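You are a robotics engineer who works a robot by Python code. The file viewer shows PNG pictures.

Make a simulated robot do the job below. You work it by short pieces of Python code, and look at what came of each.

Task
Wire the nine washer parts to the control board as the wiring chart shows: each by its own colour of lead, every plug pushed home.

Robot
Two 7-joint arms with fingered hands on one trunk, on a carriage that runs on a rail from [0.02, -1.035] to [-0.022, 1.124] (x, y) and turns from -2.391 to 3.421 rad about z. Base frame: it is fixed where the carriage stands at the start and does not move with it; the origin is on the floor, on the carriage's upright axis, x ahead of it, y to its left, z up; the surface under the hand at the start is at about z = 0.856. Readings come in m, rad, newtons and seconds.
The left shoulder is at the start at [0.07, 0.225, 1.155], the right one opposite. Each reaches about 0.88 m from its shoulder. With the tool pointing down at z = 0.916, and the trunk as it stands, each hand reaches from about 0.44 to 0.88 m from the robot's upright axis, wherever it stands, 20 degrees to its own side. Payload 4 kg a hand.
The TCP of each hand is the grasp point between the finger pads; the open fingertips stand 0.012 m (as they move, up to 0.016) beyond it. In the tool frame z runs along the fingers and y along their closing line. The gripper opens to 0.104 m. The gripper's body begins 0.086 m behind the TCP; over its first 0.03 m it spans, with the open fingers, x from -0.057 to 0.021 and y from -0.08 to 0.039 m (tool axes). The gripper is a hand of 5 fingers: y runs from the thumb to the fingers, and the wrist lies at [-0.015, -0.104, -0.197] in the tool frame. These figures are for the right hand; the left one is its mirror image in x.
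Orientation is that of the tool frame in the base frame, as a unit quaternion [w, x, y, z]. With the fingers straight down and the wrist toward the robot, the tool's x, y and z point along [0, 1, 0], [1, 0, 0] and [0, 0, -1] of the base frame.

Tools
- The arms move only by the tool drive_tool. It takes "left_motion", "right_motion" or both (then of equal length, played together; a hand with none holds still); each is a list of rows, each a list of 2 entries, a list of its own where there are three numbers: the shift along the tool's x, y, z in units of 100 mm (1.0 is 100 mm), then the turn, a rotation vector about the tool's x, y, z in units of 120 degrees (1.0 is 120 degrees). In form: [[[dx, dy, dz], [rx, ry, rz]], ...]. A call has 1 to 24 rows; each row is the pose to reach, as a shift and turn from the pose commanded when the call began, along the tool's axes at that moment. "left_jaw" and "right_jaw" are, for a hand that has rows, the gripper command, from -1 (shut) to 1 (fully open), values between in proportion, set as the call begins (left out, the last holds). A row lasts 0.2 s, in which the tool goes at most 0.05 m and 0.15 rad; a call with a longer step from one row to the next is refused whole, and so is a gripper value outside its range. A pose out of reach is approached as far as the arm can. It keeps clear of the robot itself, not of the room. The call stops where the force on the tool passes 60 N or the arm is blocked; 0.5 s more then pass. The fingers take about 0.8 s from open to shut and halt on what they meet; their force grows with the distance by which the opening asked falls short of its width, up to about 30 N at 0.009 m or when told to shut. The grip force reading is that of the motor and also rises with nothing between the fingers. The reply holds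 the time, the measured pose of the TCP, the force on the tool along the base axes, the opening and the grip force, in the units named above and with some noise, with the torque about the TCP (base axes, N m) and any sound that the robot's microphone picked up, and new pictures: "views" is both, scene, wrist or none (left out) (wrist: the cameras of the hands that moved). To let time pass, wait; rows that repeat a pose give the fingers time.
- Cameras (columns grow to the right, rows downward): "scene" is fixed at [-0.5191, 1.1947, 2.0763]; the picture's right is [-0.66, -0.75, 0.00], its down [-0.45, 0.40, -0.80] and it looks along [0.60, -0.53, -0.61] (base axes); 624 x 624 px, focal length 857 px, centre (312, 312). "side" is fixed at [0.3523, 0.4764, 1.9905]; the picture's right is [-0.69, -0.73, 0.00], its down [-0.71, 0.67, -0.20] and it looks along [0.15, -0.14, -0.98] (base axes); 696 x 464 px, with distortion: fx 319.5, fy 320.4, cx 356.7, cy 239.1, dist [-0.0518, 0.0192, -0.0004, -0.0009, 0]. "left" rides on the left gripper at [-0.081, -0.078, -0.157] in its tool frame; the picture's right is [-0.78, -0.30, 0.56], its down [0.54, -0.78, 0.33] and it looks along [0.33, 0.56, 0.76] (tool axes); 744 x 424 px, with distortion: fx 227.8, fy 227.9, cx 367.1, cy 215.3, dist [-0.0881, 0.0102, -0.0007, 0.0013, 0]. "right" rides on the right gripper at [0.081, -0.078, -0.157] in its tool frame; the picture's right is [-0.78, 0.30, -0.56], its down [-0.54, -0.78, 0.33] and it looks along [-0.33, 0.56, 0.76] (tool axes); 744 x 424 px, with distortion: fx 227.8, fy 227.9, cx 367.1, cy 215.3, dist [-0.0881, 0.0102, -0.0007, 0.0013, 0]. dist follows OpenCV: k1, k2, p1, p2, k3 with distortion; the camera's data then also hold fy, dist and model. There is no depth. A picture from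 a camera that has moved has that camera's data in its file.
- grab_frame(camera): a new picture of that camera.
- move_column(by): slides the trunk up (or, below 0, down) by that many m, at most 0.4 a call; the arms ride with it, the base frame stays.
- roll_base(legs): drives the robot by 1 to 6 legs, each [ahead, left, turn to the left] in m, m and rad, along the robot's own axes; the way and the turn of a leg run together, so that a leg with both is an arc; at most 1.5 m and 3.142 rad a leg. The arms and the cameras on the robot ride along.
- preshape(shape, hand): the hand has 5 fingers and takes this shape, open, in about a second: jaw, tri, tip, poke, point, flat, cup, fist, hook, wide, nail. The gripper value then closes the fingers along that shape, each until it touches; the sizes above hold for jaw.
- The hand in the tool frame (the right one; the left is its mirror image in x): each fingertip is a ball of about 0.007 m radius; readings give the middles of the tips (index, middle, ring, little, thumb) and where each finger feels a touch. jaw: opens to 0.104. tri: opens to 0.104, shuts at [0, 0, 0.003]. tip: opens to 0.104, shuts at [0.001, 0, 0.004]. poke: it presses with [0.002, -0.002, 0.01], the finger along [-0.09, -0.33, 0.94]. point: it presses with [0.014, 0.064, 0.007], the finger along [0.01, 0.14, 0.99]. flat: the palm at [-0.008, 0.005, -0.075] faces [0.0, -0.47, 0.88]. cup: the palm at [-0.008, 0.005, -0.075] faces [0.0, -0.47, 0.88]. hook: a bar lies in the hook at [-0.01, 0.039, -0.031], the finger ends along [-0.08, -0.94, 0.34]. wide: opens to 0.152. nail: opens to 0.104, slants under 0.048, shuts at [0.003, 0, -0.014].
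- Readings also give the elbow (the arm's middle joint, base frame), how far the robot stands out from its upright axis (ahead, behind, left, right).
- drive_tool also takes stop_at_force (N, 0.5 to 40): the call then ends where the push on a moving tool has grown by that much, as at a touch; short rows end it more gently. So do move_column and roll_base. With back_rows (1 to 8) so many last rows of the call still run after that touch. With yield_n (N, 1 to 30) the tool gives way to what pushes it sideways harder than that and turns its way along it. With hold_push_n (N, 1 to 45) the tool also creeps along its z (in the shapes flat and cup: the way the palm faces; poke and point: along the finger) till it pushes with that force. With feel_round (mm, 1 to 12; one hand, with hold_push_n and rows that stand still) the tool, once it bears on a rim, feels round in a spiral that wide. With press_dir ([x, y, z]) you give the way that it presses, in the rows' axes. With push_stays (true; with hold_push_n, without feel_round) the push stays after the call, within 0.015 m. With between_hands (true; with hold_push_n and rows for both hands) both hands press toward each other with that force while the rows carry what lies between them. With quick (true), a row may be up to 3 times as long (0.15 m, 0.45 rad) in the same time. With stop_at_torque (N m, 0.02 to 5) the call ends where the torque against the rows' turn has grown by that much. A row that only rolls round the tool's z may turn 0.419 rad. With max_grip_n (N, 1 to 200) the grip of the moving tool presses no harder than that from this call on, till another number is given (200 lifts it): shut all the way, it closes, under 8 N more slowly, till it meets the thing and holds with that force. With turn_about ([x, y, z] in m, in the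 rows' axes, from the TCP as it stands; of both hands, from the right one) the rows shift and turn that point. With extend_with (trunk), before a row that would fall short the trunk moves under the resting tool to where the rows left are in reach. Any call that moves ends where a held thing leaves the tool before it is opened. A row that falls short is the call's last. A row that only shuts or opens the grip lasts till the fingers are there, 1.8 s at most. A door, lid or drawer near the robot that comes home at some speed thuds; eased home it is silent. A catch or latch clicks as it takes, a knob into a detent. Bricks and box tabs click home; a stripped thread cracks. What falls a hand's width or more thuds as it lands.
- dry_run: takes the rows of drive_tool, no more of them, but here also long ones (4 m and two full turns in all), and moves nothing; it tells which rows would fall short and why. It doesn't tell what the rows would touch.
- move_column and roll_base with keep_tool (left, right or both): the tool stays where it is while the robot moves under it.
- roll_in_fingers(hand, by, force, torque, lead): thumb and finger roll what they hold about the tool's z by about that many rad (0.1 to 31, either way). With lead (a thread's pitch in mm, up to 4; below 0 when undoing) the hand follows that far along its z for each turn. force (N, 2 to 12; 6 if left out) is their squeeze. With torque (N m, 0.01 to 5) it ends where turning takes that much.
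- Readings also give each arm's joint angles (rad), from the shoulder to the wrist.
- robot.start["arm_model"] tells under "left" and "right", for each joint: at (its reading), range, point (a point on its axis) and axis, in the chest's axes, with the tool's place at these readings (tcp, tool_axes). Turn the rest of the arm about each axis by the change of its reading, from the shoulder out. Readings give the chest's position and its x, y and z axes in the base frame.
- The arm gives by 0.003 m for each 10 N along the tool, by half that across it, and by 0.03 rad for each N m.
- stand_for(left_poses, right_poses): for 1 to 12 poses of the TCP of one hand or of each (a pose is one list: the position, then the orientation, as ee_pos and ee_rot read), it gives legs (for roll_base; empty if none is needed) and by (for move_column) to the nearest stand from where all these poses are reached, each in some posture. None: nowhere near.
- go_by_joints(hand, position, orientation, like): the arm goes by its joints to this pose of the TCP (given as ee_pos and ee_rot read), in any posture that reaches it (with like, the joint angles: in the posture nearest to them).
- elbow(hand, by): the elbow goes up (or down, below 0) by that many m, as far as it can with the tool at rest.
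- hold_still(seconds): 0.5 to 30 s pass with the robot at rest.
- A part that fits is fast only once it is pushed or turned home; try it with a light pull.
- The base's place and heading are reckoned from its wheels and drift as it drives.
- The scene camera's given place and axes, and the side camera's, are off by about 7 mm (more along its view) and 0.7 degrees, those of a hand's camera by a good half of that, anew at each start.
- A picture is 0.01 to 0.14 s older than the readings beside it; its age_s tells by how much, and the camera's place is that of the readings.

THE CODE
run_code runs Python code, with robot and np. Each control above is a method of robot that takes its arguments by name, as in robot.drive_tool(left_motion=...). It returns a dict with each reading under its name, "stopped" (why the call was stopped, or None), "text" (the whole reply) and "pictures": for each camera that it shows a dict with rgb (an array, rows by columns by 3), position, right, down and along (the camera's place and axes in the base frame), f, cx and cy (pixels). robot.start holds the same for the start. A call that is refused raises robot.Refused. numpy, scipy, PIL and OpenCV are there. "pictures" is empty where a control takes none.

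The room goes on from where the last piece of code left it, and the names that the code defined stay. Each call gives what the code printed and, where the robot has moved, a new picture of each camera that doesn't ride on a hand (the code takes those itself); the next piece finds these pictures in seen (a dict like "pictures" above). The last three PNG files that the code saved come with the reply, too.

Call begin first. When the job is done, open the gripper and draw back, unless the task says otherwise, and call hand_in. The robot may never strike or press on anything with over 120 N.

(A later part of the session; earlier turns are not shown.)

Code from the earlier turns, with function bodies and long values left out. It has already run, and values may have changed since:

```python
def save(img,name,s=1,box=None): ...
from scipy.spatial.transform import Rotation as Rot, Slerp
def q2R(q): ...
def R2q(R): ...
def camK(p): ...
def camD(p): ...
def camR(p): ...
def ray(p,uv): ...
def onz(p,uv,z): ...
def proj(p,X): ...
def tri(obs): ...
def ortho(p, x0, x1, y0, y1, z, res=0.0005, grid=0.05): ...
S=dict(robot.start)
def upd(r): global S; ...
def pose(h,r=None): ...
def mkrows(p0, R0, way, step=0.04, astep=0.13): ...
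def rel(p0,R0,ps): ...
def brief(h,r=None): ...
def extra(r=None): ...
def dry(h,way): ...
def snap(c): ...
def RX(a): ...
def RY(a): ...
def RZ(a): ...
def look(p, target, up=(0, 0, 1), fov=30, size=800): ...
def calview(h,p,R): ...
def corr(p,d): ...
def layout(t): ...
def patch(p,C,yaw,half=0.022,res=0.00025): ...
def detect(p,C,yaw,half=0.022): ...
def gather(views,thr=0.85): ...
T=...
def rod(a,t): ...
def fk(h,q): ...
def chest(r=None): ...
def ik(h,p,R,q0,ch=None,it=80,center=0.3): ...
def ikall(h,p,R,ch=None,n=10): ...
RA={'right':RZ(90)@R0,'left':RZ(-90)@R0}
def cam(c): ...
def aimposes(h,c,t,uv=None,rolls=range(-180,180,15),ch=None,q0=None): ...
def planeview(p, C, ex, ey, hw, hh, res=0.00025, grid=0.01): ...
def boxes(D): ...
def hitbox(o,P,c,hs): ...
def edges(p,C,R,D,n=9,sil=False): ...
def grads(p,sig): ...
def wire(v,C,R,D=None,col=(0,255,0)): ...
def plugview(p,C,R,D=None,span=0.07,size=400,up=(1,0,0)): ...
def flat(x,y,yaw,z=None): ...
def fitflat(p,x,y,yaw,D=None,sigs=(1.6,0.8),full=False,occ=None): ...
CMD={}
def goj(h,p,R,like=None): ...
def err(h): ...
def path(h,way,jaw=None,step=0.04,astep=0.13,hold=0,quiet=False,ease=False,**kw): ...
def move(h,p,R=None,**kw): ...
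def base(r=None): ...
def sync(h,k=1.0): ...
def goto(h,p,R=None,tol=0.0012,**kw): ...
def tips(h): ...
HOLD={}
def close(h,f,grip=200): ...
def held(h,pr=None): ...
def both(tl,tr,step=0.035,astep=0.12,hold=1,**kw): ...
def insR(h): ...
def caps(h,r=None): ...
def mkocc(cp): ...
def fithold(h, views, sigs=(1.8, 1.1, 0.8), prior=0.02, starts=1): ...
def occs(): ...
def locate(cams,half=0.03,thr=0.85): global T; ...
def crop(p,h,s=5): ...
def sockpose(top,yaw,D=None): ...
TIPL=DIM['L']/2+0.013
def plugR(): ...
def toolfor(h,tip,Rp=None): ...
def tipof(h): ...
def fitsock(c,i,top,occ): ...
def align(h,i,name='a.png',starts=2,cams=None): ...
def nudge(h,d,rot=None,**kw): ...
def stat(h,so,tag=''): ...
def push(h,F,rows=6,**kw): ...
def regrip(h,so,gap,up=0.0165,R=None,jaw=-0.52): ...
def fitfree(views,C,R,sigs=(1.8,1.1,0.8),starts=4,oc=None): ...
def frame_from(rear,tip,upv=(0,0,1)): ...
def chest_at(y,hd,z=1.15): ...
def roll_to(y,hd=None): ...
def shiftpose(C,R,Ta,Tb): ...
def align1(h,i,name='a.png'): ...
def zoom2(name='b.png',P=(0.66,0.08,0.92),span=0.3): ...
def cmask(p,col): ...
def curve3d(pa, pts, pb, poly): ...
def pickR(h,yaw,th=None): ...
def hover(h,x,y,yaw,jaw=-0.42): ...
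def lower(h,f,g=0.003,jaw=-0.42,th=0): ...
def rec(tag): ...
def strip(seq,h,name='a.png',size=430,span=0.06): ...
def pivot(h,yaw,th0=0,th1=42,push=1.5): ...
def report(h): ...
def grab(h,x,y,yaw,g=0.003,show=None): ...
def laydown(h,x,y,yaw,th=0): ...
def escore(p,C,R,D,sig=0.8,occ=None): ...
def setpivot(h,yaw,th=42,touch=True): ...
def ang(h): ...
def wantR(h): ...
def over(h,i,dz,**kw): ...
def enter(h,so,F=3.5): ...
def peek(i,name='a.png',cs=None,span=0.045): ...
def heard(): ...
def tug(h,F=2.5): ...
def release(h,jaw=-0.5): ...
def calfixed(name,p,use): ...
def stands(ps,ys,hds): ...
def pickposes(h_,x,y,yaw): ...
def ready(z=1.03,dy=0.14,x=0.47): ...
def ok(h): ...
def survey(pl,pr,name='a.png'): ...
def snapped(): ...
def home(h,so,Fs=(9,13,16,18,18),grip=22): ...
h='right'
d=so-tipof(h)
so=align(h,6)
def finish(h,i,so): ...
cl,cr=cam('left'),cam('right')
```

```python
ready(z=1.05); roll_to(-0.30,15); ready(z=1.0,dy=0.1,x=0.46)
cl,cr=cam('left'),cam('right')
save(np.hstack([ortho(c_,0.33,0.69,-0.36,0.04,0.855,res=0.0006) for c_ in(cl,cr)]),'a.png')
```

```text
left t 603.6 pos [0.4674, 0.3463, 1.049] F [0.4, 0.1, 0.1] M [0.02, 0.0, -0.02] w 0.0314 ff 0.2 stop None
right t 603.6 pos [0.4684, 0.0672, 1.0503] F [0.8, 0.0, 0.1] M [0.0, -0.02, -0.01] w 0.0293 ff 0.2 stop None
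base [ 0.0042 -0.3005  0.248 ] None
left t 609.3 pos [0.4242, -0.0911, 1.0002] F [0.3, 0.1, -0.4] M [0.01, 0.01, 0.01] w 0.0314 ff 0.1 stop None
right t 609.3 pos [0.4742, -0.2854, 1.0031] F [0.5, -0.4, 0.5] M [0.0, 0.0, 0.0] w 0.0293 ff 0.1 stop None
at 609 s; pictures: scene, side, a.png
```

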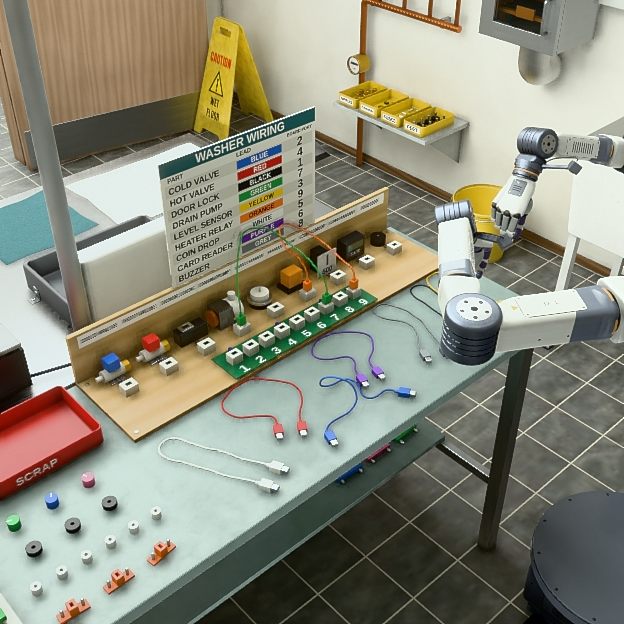

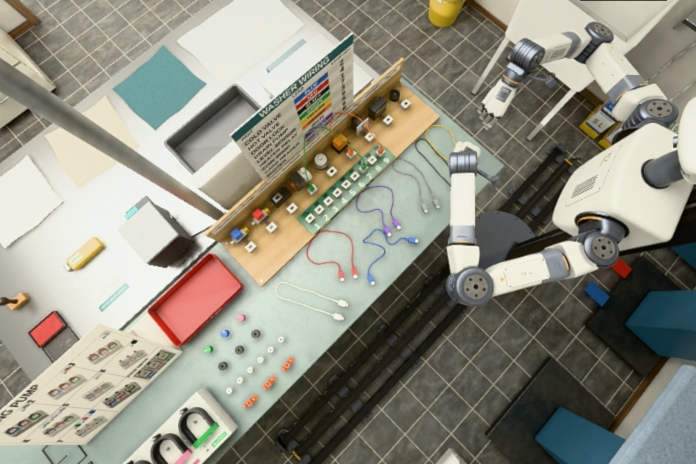

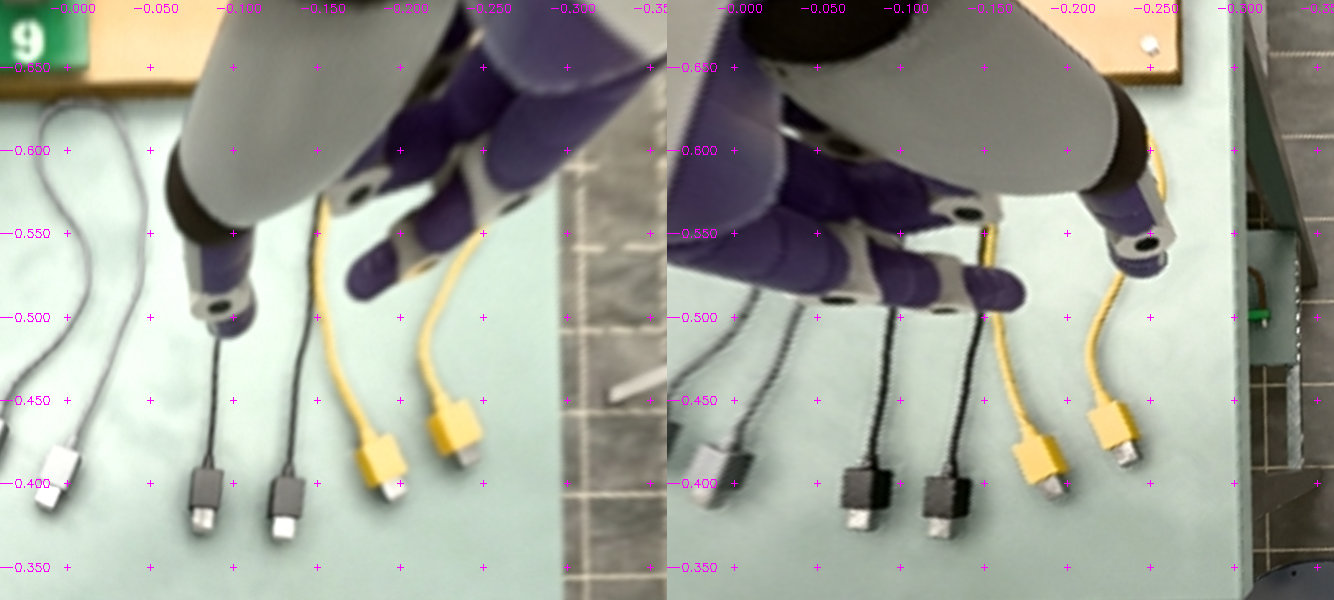

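```python
def take(h,x,y,yaw,sh):
    f=grab(h,x,y,yaw,show=sh)
    if f is None or not ok(h): return None
    setpivot(h,f[2],touch=False)
    move(h,CMD[h][0],jaw=-1,hold=1,max_grip_n=10,quiet=True)
    cs=[cam('left'),cam('right')]; oc=occs()
    fithold(h,[(c_,pose(h),oc) for c_ in cs],starts=3); report(h)
    sh.append(plugview(cs[h=='right'],*held(h),size=450)); sh.append(plugview(cs[h!='right'],*held(h),size=450,up=(0,0,1)))
    return f if ok(h) else None
def aside(h,yaw,d=0.09,up=0.06,out=0.02,yaw2=None):
    u=RZ(yaw); sg=1 if h=='left' else -1; p=CMD[h][0].copy()
    move(h,p+u@[out*0.4,sg*0.02,up*0.66],pickR(h,yaw,25),step=0.012,quiet=True)
    move(h,p+u@[out,sg*d,up],pickR(h,yaw if yaw2 is None else yaw2,10),step=0.015,quiet=True); sync(h); return ok(h)
sh=[]
f=take('right',0.435,-0.230,27,sh)
if f is not None and aside('right',f[2],d=0.08,out=0.03,yaw2=15):
    cl=cam('left'); print(fitflat(cl,0.414,-0.186,27,sigs=(2.5,1.6,0.8),occ=occs()))
    save(ortho(cl,0.33,0.69,-0.36,0.04,0.855,res=0.0006),'b.png')
save(np.hstack(sh),'a.png')
```

```text
fit [ 0.4349 -0.2292 24.469   2.5647]
lowered: xy err [-0.1  0.5] z 0.8629 [[0.0033, 0.0238, 0.0122], None, None, None, None]
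closed 0.0125 6.0 [[0.0007, 0.0078, 0.0043], None, None, None, [-0.0001, -0.0099, 0.0026]]
right held 0.0125 6.0 [[0.0007, 0.0078, 0.0043], None, None, None, [-0.0001, -0.0099, 0.0026]]
pivoted, z 0.8615 [[0.0015, 0.0095, 0.0043], None, None, None, [0.0004, -0.0094, 0.0015]]
right moved mm [ 0.9  2.4 -0.5] deg [  3.1 -12.4   3.7] score 4.39
right angle to tool z 67.5 contacts in plug frame [[-4.5, -12.0, 3.0], [-5.4, 7.7, 2.7]] ff 10.1
right held 0.0113 10.1 [[0.0012, 0.0101, 0.0038], None, None, None, [-0.0004, -0.0095, 0.0022]]
right held 0.0111 9.9 [[0.002, 0.0088, 0.0048], None, None, None, [-0.0004, -0.0085, 0.0017]]
(np.float64(0.411898364328687), np.float64(-0.1872743764481948), np.float64(26.609617935507085), np.float64(2.254761466570557))
at 627 s; pictures: scene, side, b.png, a.png
```

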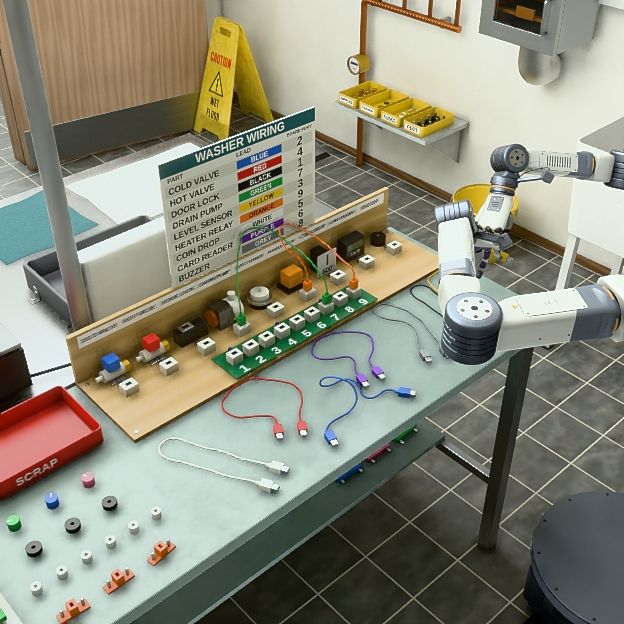

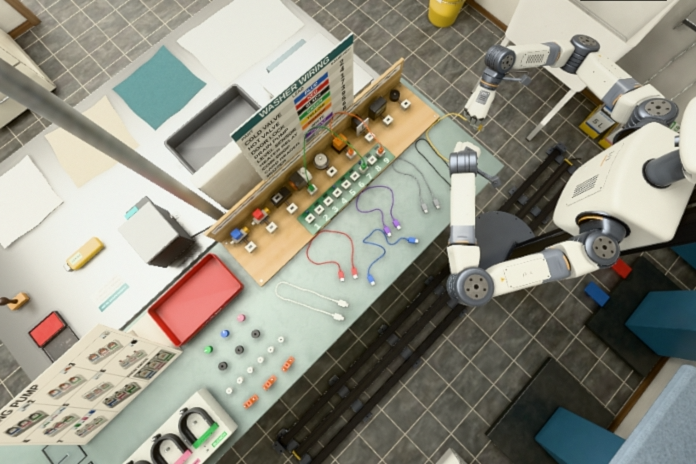

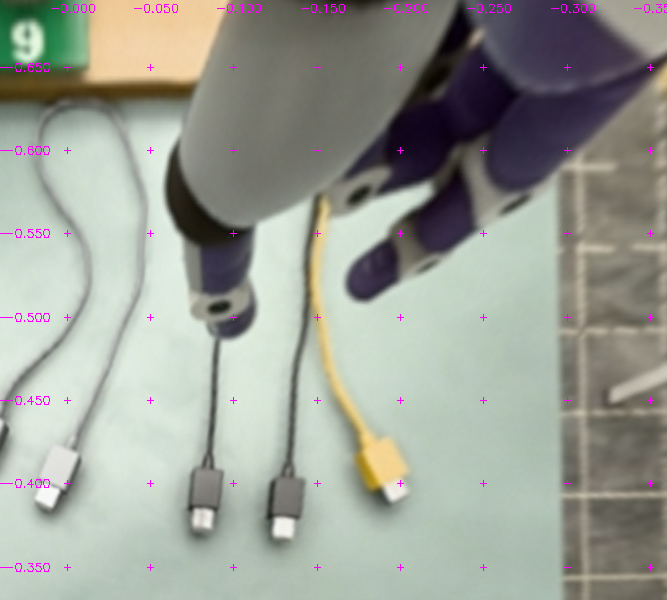

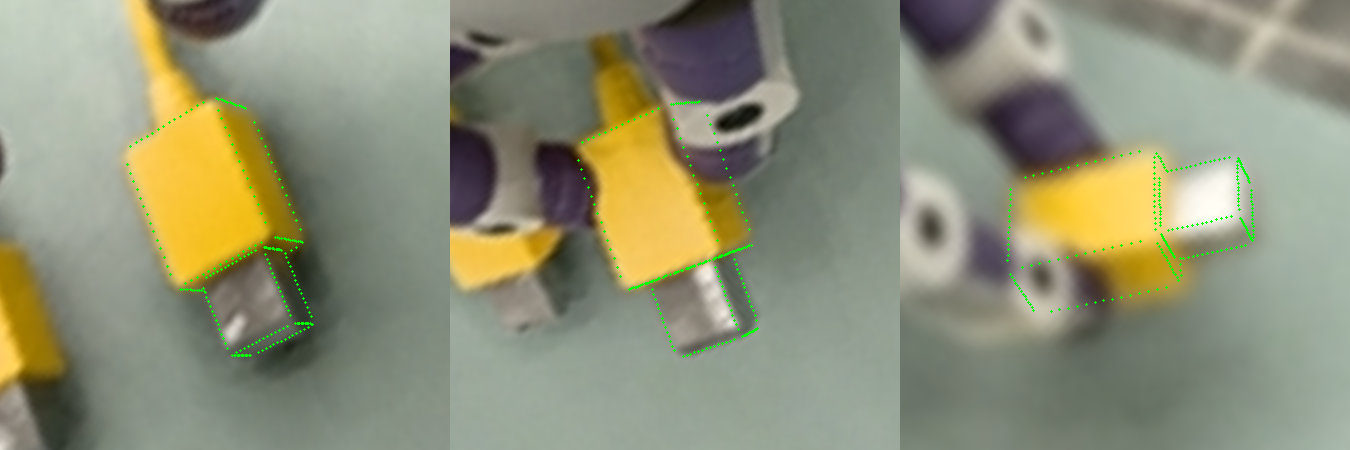

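```python
sh=[]
f=take('left',0.412,-0.187,26.6,sh)
save(np.hstack(sh),'a.png')
if f is not None:
    h='left'; move(h,CMD[h][0]+[0.025,0,0.06],pickR(h,20,10),step=0.012,quiet=True); ok(h)
    both(([0.48,-0.17,1.03],pickR('left',12,-8)),([0.52,-0.31,1.03],pickR('right',12,-8)),step=0.015,astep=0.08); ok('left'); ok('right')
    zoom2('b.png',(0.53,-0.2,0.93),0.45)
```

```text
fit [ 0.4124 -0.1861 27.0064  2.2729]
lowered: xy err [ 0.7 -1.8] z 0.8626 None
closed 0.0135 5.9 [[-0.0007, 0.0103, 0.0053], None, None, None, [-0.0001, -0.0097, 0.003]]
left held 0.0135 5.9 [[-0.0007, 0.0103, 0.0053], None, None, None, [-0.0001, -0.0097, 0.003]]
pivoted, z 0.862 [[-0.0014, 0.01, 0.0029], None, None, None, [0.0, -0.0084, 0.002]]
left moved mm [-0.2 -1.   0.4] deg [ 2.6 -5.1  3.1] score 3.59
left angle to tool z 60.7 contacts in plug frame [[-3.5, 9.3, 1.1], [-5.2, -8.1, 2.4]] ff 9.9
left held 0.011 9.9 [[-0.0005, 0.0088, 0.0022], None, None, None, [-0.0001, -0.0087, 0.0015]]
left held 0.0102 10.2 [[-0.0009, 0.0088, 0.003], None, None, None, [0.0, -0.0094, 0.0032]]
left t 644.6 pos [0.481, -0.171, 1.0283] F [1.2, 0.1, 0.0] M [0.02, -0.02, 0.02] w 0.0102 ff 10.0 stop None
right t 644.6 pos [0.5196, -0.3091, 1.0291] F [-0.1, -0.6, 0.5] M [0.02, 0.02, 0.0] w 0.0091 ff 9.8 stop None
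   > left_touch: [[-0.0009, 0.0087, 0.0027], -, -, -, [-0.001, -0.0087, 0.0017]]
   > right_touch: [[0.0015, 0.0102, 0.004], -, -, -, [0.0004, -0.008, 0.0024]]
left held 0.0102 10.0 [[-0.0009, 0.0087, 0.0027], None, None, None, [-0.001, -0.0087, 0.0017]]
right held 0.0091 9.8 [[0.0015, 0.0102, 0.004], None, None, None, [0.0004, -0.008, 0.0024]]
at 645 s; pictures: scene, side, a.png, b.png
```

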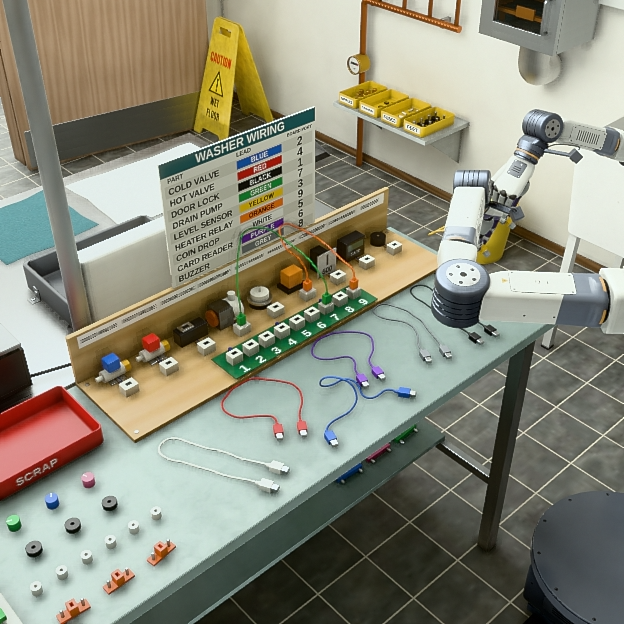

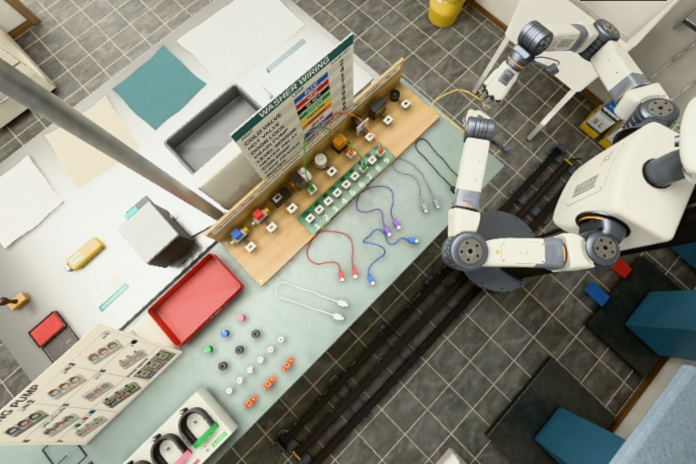

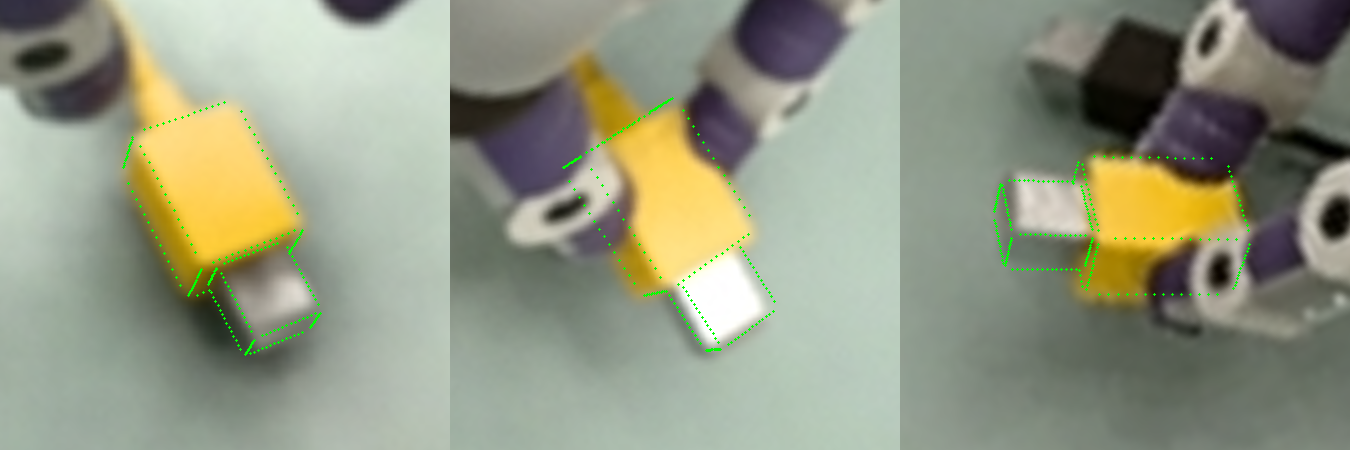

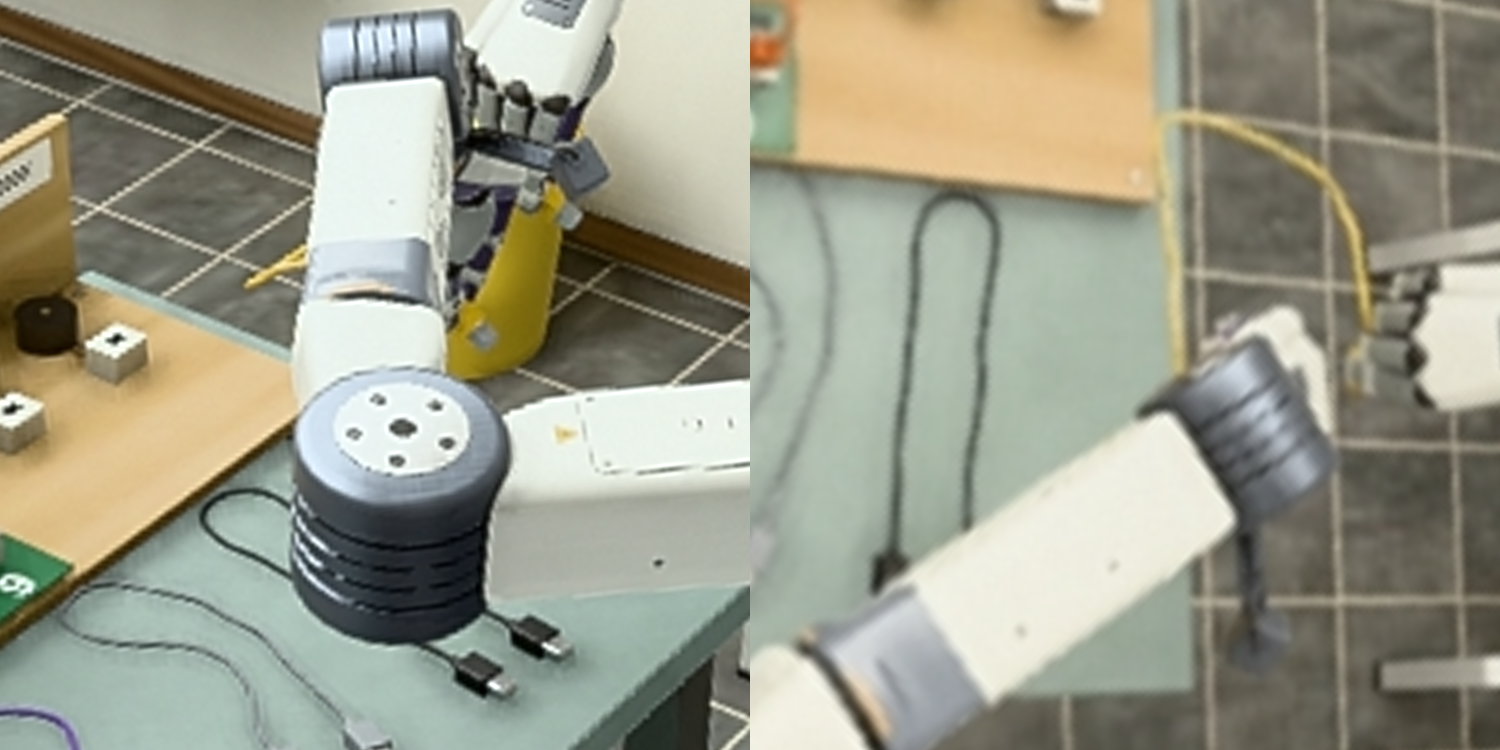

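```python
def carry(y,x=0.53,z=1.10,dy=0.08):
    b=base(); Q=RZ(np.degrees(b[2])); o=np.array([b[0],b[1],0])
    both((o+Q@[x,dy,z],Q@RY(-50)@RA['left']),(o+Q@[x,-dy,z],Q@RY(-50)@RA['right']),step=0.02,astep=0.08)
    if not(ok('left') and ok('right')): return False
    roll_to(base()[1],0); roll_to(y,0); return ok('left') and ok('right')
if carry(0.25):
    survey([0.63,0.35,1.0],[0.65,0.205,1.0])
    zoom2('b.png',(0.70,0.25,0.98),0.45)
```

```text
left t 647.8 pos [0.4981, -0.0932, 1.0993] F [-0.7, 0.2, -1.1] M [-0.01, 0.04, 0.01] w 0.0102 ff 10.1 stop None
right t 647.8 pos [0.5374, -0.2477, 1.0987] F [0.0, 0.0, 0.4] M [0.01, -0.01, -0.01] w 0.0092 ff 10.3 stop None
   > left_touch: [[-0.001, 0.0082, 0.0026], -, -, -, [-0.0002, -0.009, 0.0023]]
   > right_touch: [[0.0004, 0.0097, 0.004], -, -, -, [0.0011, -0.0082, 0.0034]]
left held 0.0102 10.1 [[-0.001, 0.0082, 0.0026], None, None, None, [-0.0002, -0.009, 0.0023]]
right held 0.0092 10.3 [[0.0004, 0.0097, 0.004], None, None, None, [0.0011, -0.0082, 0.0034]]
base [ 0.0041 -0.2998 -0.002 ] None
   > left_touch: [[-0.001, 0.0087, 0.0031], -, -, -, [-0.0016, -0.0091, 0.0025]]
   > right_touch: [[0.0005, 0.009, 0.0041], -, -, -, [0.0008, -0.0089, 0.0031]]
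base [-0.003   0.2478  0.003 ] None
   > left_touch: [[-0.0007, 0.0075, 0.0029], -, -, -, [-0.0012, -0.01, 0.0019]]
   > right_touch: [[0.0012, 0.009, 0.0041], -, -, -, [-0.0004, -0.0086, 0.0026]]
left held 0.0121 10.2 [[-0.0003, 0.0086, 0.0025], None, None, None, [-0.0015, -0.01, 0.0018]]
right held 0.0105 9.9 [[0.0011, 0.0088, 0.0039], None, None, None, [-0.0006, -0.0096, 0.0028]]
left t 657.2 pos [0.6299, 0.3473, 1.0002] F [-0.3, 0.4, 0.0] M [-0.01, 0.01, 0.01] w 0.012 ff 10.2 stop None
right t 657.2 pos [0.6512, 0.205, 1.0006] F [-0.1, 0.1, -0.2] M [0.0, -0.01, 0.01] w 0.0087 ff 10.0 stop None
   > left_touch: [[-0.0025, 0.0082, 0.0027], -, -, -, [-0.0011, -0.01, 0.0022]]
   > right_touch: [[0.0011, 0.0098, 0.004], -, -, -, [0.0014, -0.0086, 0.003]]
board [0.6837 0.2031 0.8894 0.0201] [(0, [0, 1, 2, 3, 4, 5, 10, 11, 13], [0.1, 0.2]), (1, [0, 1, 2, 3, 4, 5, 7, 13], [-0.5, -0.1])]
left held 0.012 10.2 [[-0.0025, 0.0082, 0.0027], None, None, None, [-0.0011, -0.01, 0.0022]]
left moved mm [ 0.4 -3.9  0.4] deg [-6.4 -8.  -2.1] score 3.68
left angle to tool z 68.6 contacts in plug frame [[-2.1, 12.2, 3.0], [-4.0, -6.0, 1.9]] ff 10.2
right held 0.0087 10.0 [[0.0011, 0.0098, 0.004], None, None, None, [0.0014, -0.0086, 0.003]]
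right moved mm [ 1.2 -1.9  0.7] deg [-2.1 -0.4 -2.9] score 3.32
right angle to tool z 67.8 contacts in plug frame [[-5.1, -10.2, 1.7], [-5.1, 8.2, 2.4]] ff 10.0
at 657 s; pictures: scene, side, a.png, b.png
```

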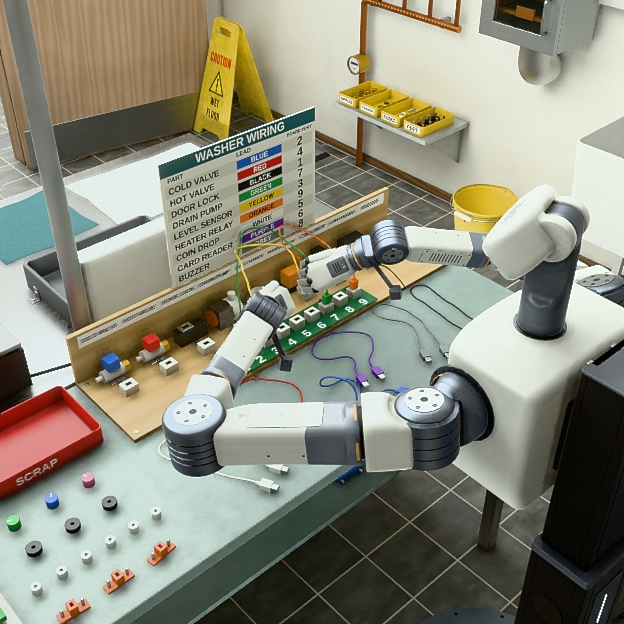

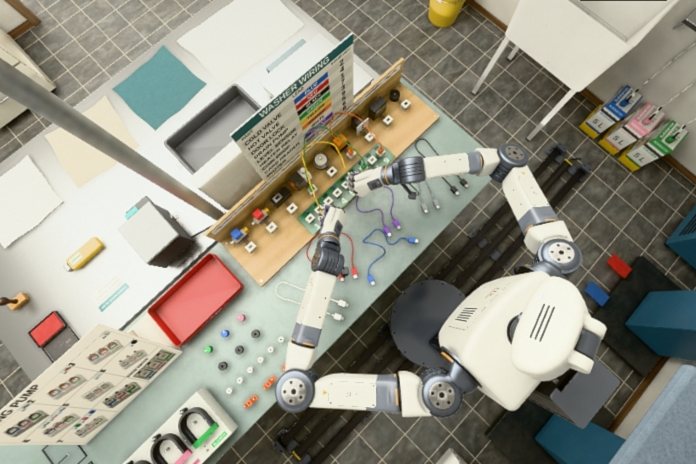

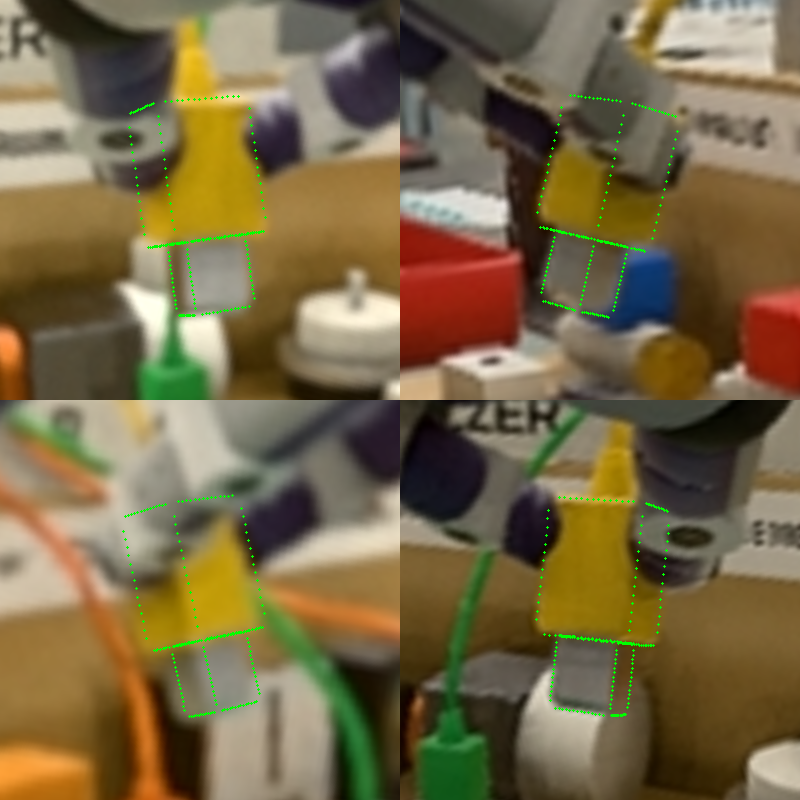

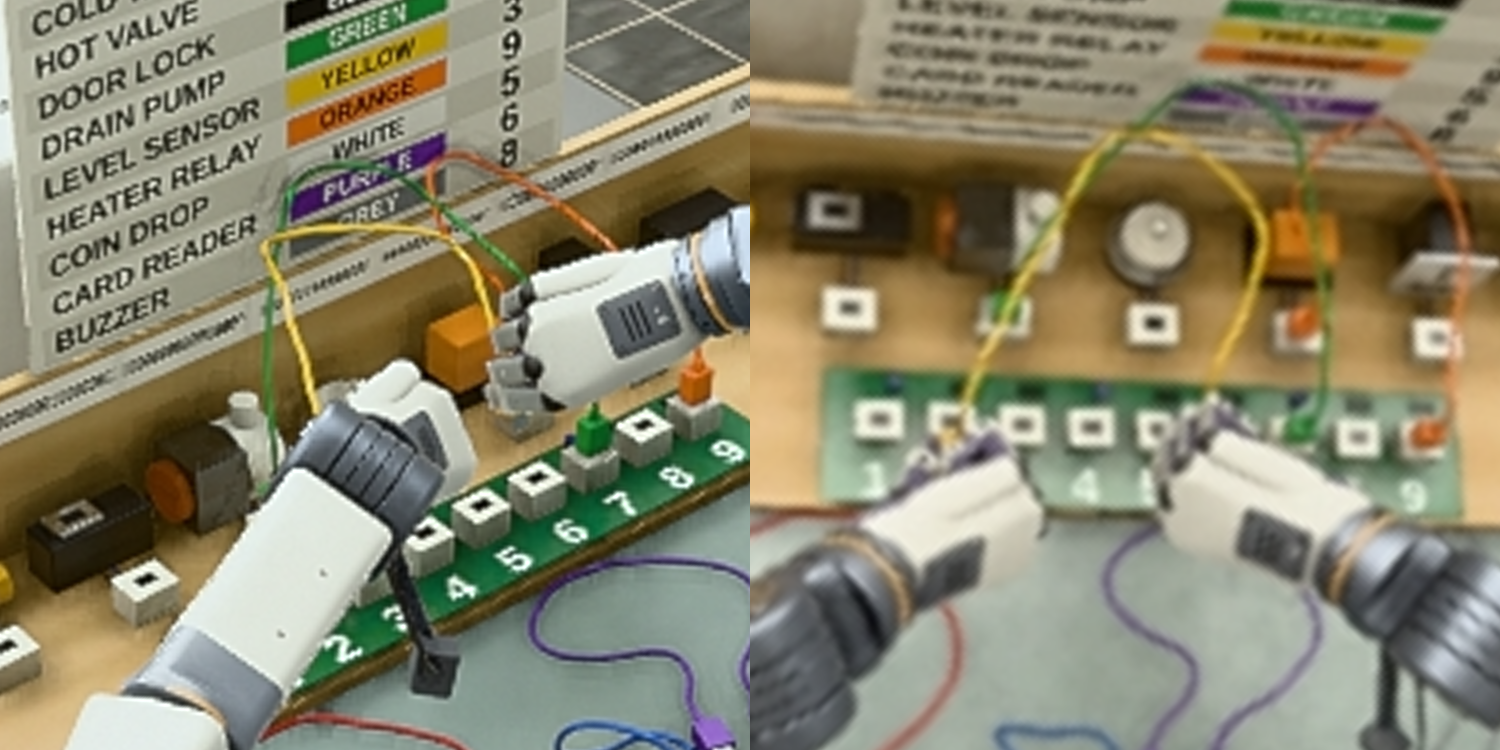

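```python
def approach(h,i,other=None):
    p,R=toolfor(h,layout(T)[i]+[0,0,0.035],wantR(h)); o='left' if h=='right' else 'right'
    tg={h:(p+[-0.02,0,0.005],R),o:(other,CMD[o][1]) if other is not None else CMD[o]}
    both(tg['left'],tg['right'],step=0.015,astep=0.07,stop_at_force=8)
    if S['stopped']: return None
    over(h,i,0.02,step=0.012,stop_at_force=5); over(h,i,0.007,step=0.008,stop_at_force=5)
    if not ok(h): return None
    so=align(h,i); report(h); return so
so=approach('right',13,[0.665,0.345,0.975]); ok('left')
```

```text
left t 661.6 pos [0.6633, 0.3472, 0.9753] F [-0.1, -0.6, -0.7] M [0.01, 0.02, -0.05] w 0.0122 ff 10.5 stop None
right t 661.6 pos [0.7339, 0.205, 0.9554] F [0.0, -0.1, -0.7] M [0.0, -0.03, 0.03] w 0.0098 ff 9.8 stop None
   > left_touch: [[-0.001, 0.0098, 0.0033], -, -, -, [-0.0025, -0.0095, 0.002]]
   > right_touch: [[0.0004, 0.0092, 0.0047], -, -, -, [-0.0002, -0.0085, 0.003]]
right held 0.0098 9.7 [[0.0008, 0.0092, 0.0039], None, None, None, [0.0004, -0.009, 0.003]]
socket seen off by [ 3.  -1.5]; socket seen off by [0.5 2.5]; right moved mm [-0.5  1.5  0.7] deg [ 2.4 -1.7  0.4] score 2.63
socket-layout [-3.  -1.3  1.1] [1.3 2.4] tip-socket [2.1 0.2 6.6] rot [-0.8  5.  -2.7]
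right angle to tool z 69.5 contacts in plug frame [[-5.1, -11.0, 1.6], [-5.5, 7.2, 1.1]] ff 9.7
left held 0.01 9.7 [[-0.001, 0.0089, 0.0026], None, None, None, [-0.0009, -0.0094, 0.0026]]
at 668 s; pictures: scene, side, a.png
```

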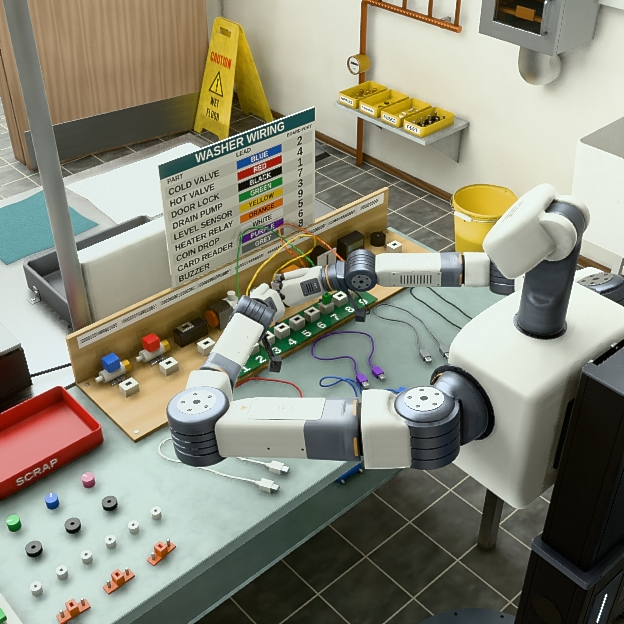

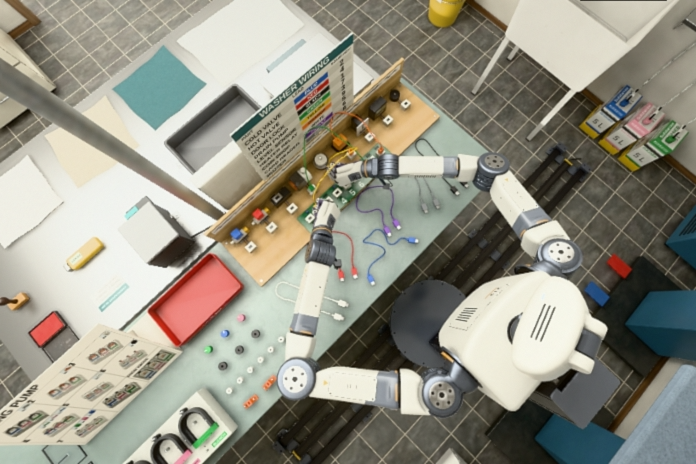

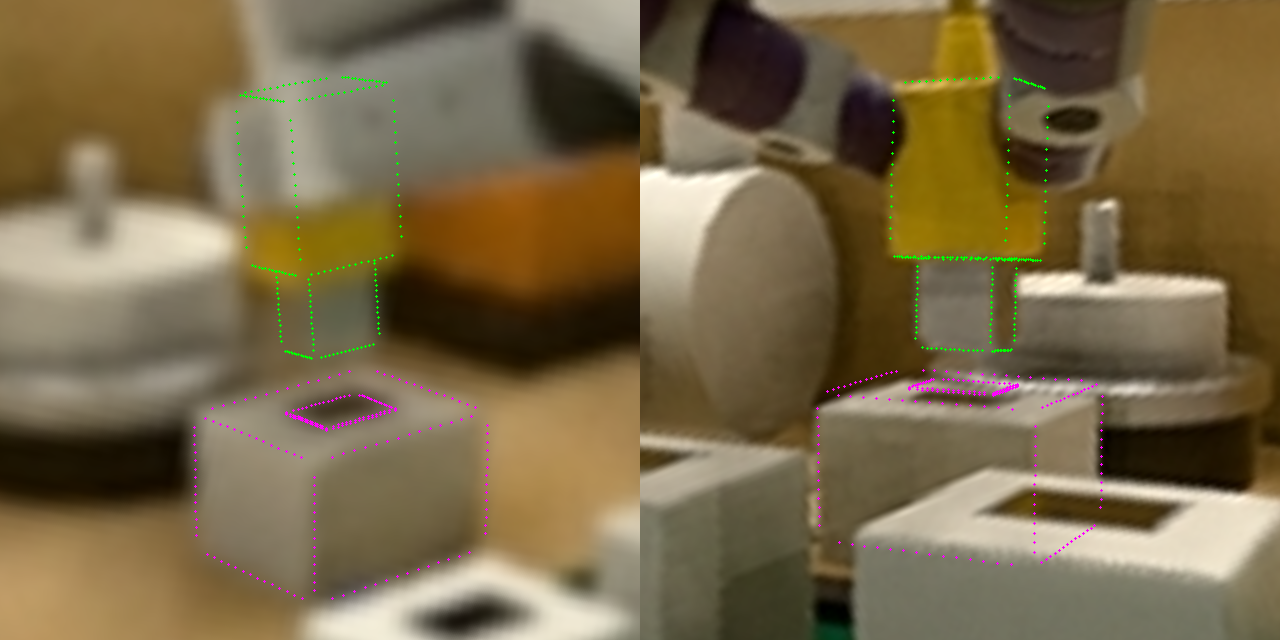

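```python
print(finish('right',13,so-[0,0,0.001])); ok('left')
```

```text
above tip-socket [0.1 0.6 0.3] F [-0.6, -0.9, -0.3] w 0.0098 ff 9.9 [[0.001, 0.0084, 0.004], None, None, None, [0.0019, -0.0086, 0.0042]] [] 
in tip-socket [-0.3  0.3 -4.3] F [-0.3, 0.5, 1.5] w 0.0098 ff 9.6 [[0.0014, 0.0086, 0.0041], None, None, None, [-0.0002, -0.0087, 0.0028]] [] stopped in row 7 (right hand): the force on the tool changed by as much as was asked; the 
in by 4.3
9 tip-socket [-0.3  1.1 -8.5] F [-0.54, 0.6, 4.08] w 0.0079 ff 22.1 [[0.0005, 0.0097, 0.0041], None, None, None, [-0.001, -0.0081, 0.0011]] [] 
13 tip-socket [-1.7  1.7 -9.3] F [-1.04, 0.78, 10.06] w 0.0078 ff 22.5 [[0.0009, 0.0096, 0.004], None, None, None, [-0.0025, -0.008, 0.0015]] [] 
 recentred tip-socket [-0.8  1.3 -9.8] F [-1.8, 1.0, 10.9] w 0.008 ff 22.2 [[0.0008, 0.0095, 0.0038], None, None, None, [-0.0002, -0.0083, 0.0023]] [] 
16 tip-socket [ -0.7  -1.2 -13.6] F [-2.14, 1.07, 11.38] w 0.0076 ff 21.7 [[0.0006, 0.0107, 0.0041], None, None, None, [0.0, -0.0082, 0.0028]] ['heard: snap'] 
home True
tug: force -2.74 rose mm 1.6 [] steps 5
holds True
True
left held 0.0116 9.6 [[-0.0017, 0.0083, 0.003], None, None, None, [-0.0019, -0.0088, 0.002]]
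at 685 s; pictures: scene, side, a.png
```

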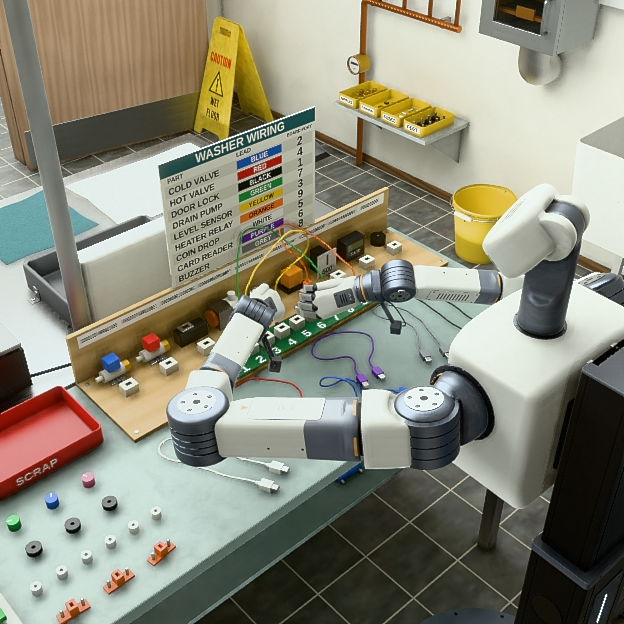

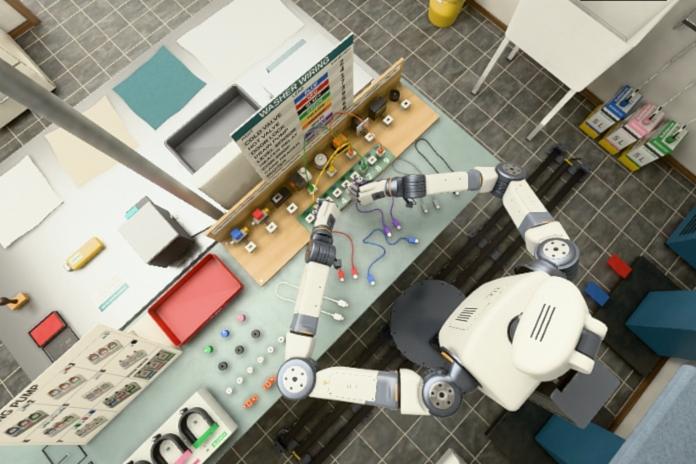

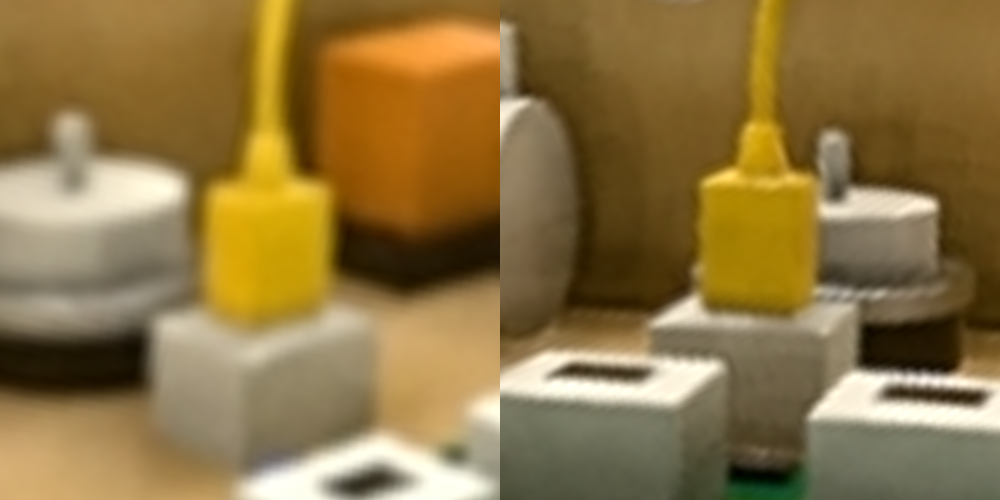

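```python
so=approach('left',2,[0.61,0.16,0.97])
zoom2('b.png',(0.72,0.22,0.96),0.4)
```

```text
left t 688.2 pos [0.6611, 0.2898, 0.9613] F [0.2, 0.1, -0.9] M [0.0, -0.04, 0.04] w 0.0115 ff 9.9 stop None
right t 688.2 pos [0.6131, 0.1615, 0.9698] F [0.0, -0.1, -0.2] M [-0.01, 0.02, 0.04] w 0.0282 ff 0.1 stop None
   > left_touch: [[-0.0015, 0.0088, 0.0031], -, -, -, [-0.0012, -0.0094, 0.0007]]
left held 0.0115 10.1 [[-0.0004, 0.0096, 0.0032], None, None, None, [-0.001, -0.009, 0.0027]]
socket seen off by [-0.3 -0.8]; socket seen off by [-1.1  3.8]; left moved mm [ 1.4  2.5 -0.4] deg [ 1.1 -3.3  7.4] score 3.15
socket-layout [-0.7  1.1  1.6] [2.6 1.6] tip-socket [-1.8 -4.9  5.4] rot [-7.4  6.3 -0.8]
left angle to tool z 71.6 contacts in plug frame [[-3.7, 11.8, 2.3], [-6.1, -6.6, 2.3]] ff 10.1
at 693 s; pictures: scene, side, a.png, b.png
```

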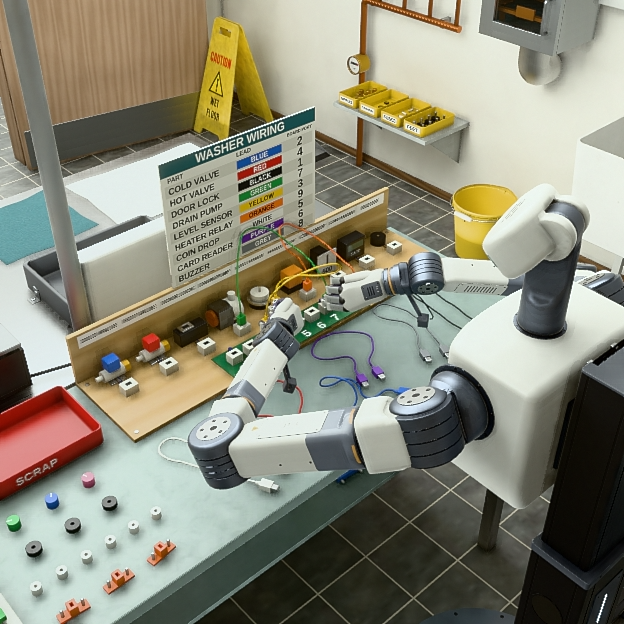

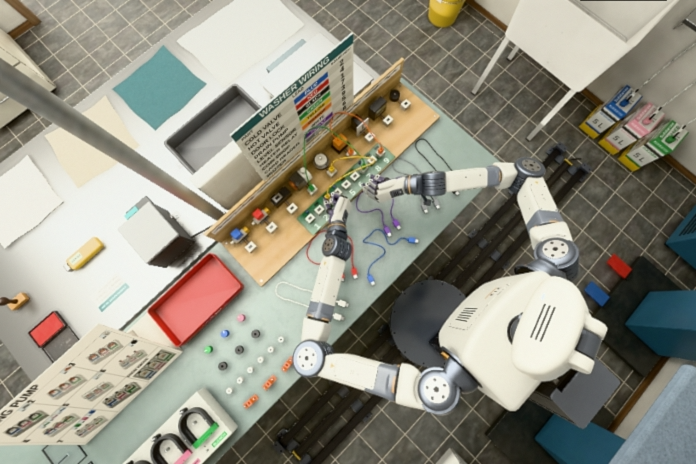

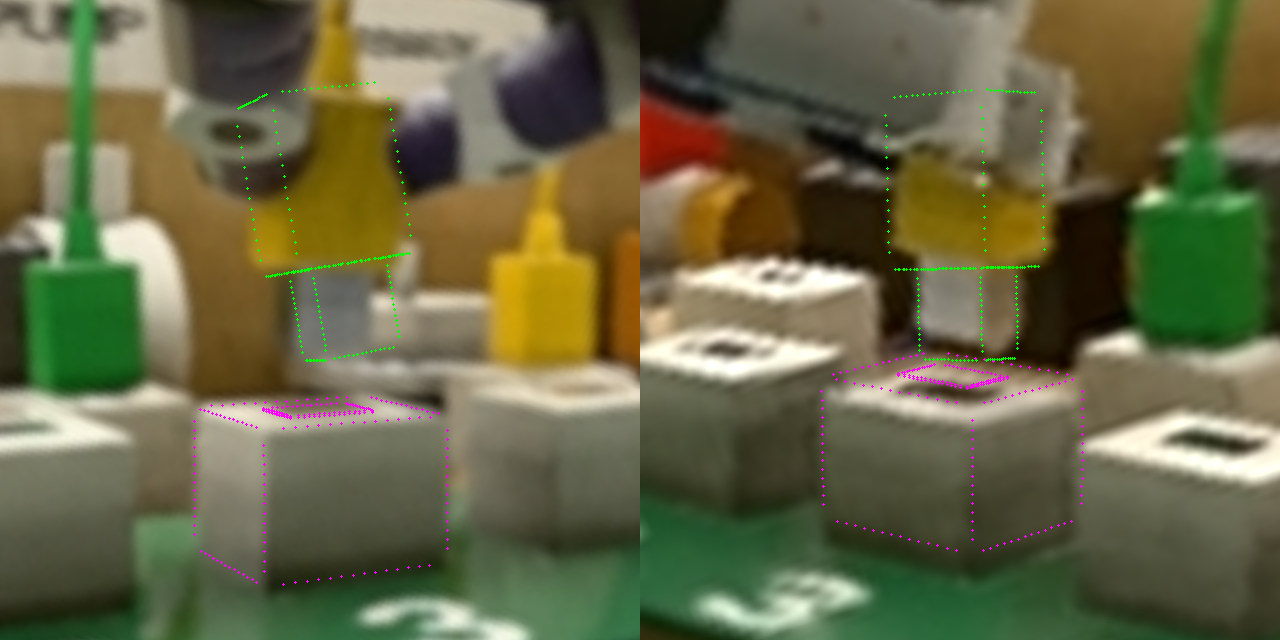

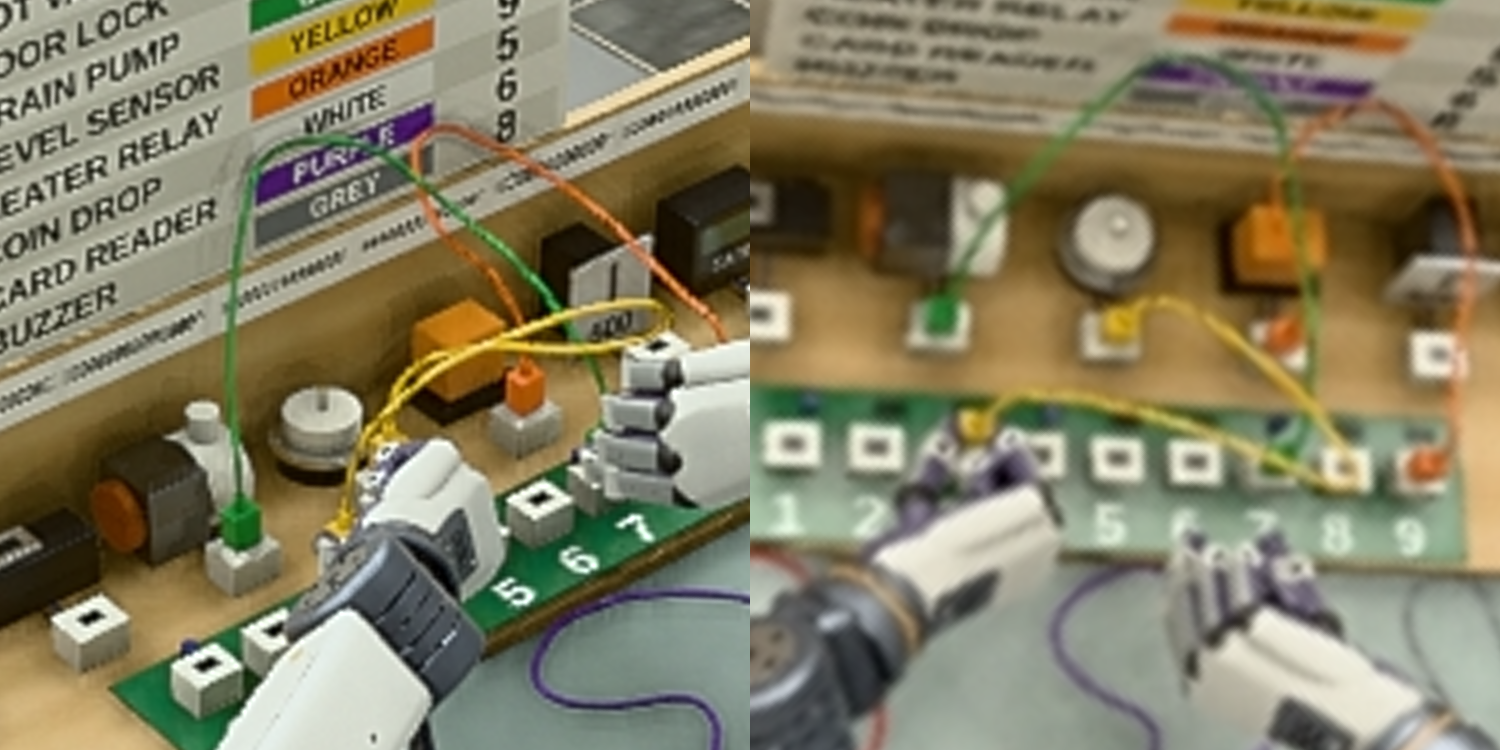

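```python
h='left'
p,R=pose(h); C,Rp=held(h); t0=tipof(h)
Rp2=Rot.from_rotvec(np.radians([4,-2,0])).as_matrix()@Rp; t1=t0+[0.003,0.0027,0]; C2=t1-Rp2[:,0]*TIPL
HOLD[h]=(R.T@(C2-p),R.T@Rp2)
nudge(h,[-0.0013,0.0022,-0.001],rot=[2,0,0],hold=1); sync(h,0.5)
so=align(h,2,starts=1); report(h)
```

```text
socket seen off by [ 0.4 -0.1]; socket seen off by [-1.   3.6]; left moved mm [0.3 1.3 1. ] deg [-3.  -2.2  1.8] score 2.87
socket-layout [-1.2  0.5  1.9] [2.1 1.3] tip-socket [-0.7 -1.5  4.2] rot [-3.3  6.7  2.3]
left angle to tool z 71.8 contacts in plug frame [[-3.3, 10.4, 4.2], [-5.6, -7.5, 3.3]] ff 10.1
at 693 s; pictures: scene, side, a.png
```

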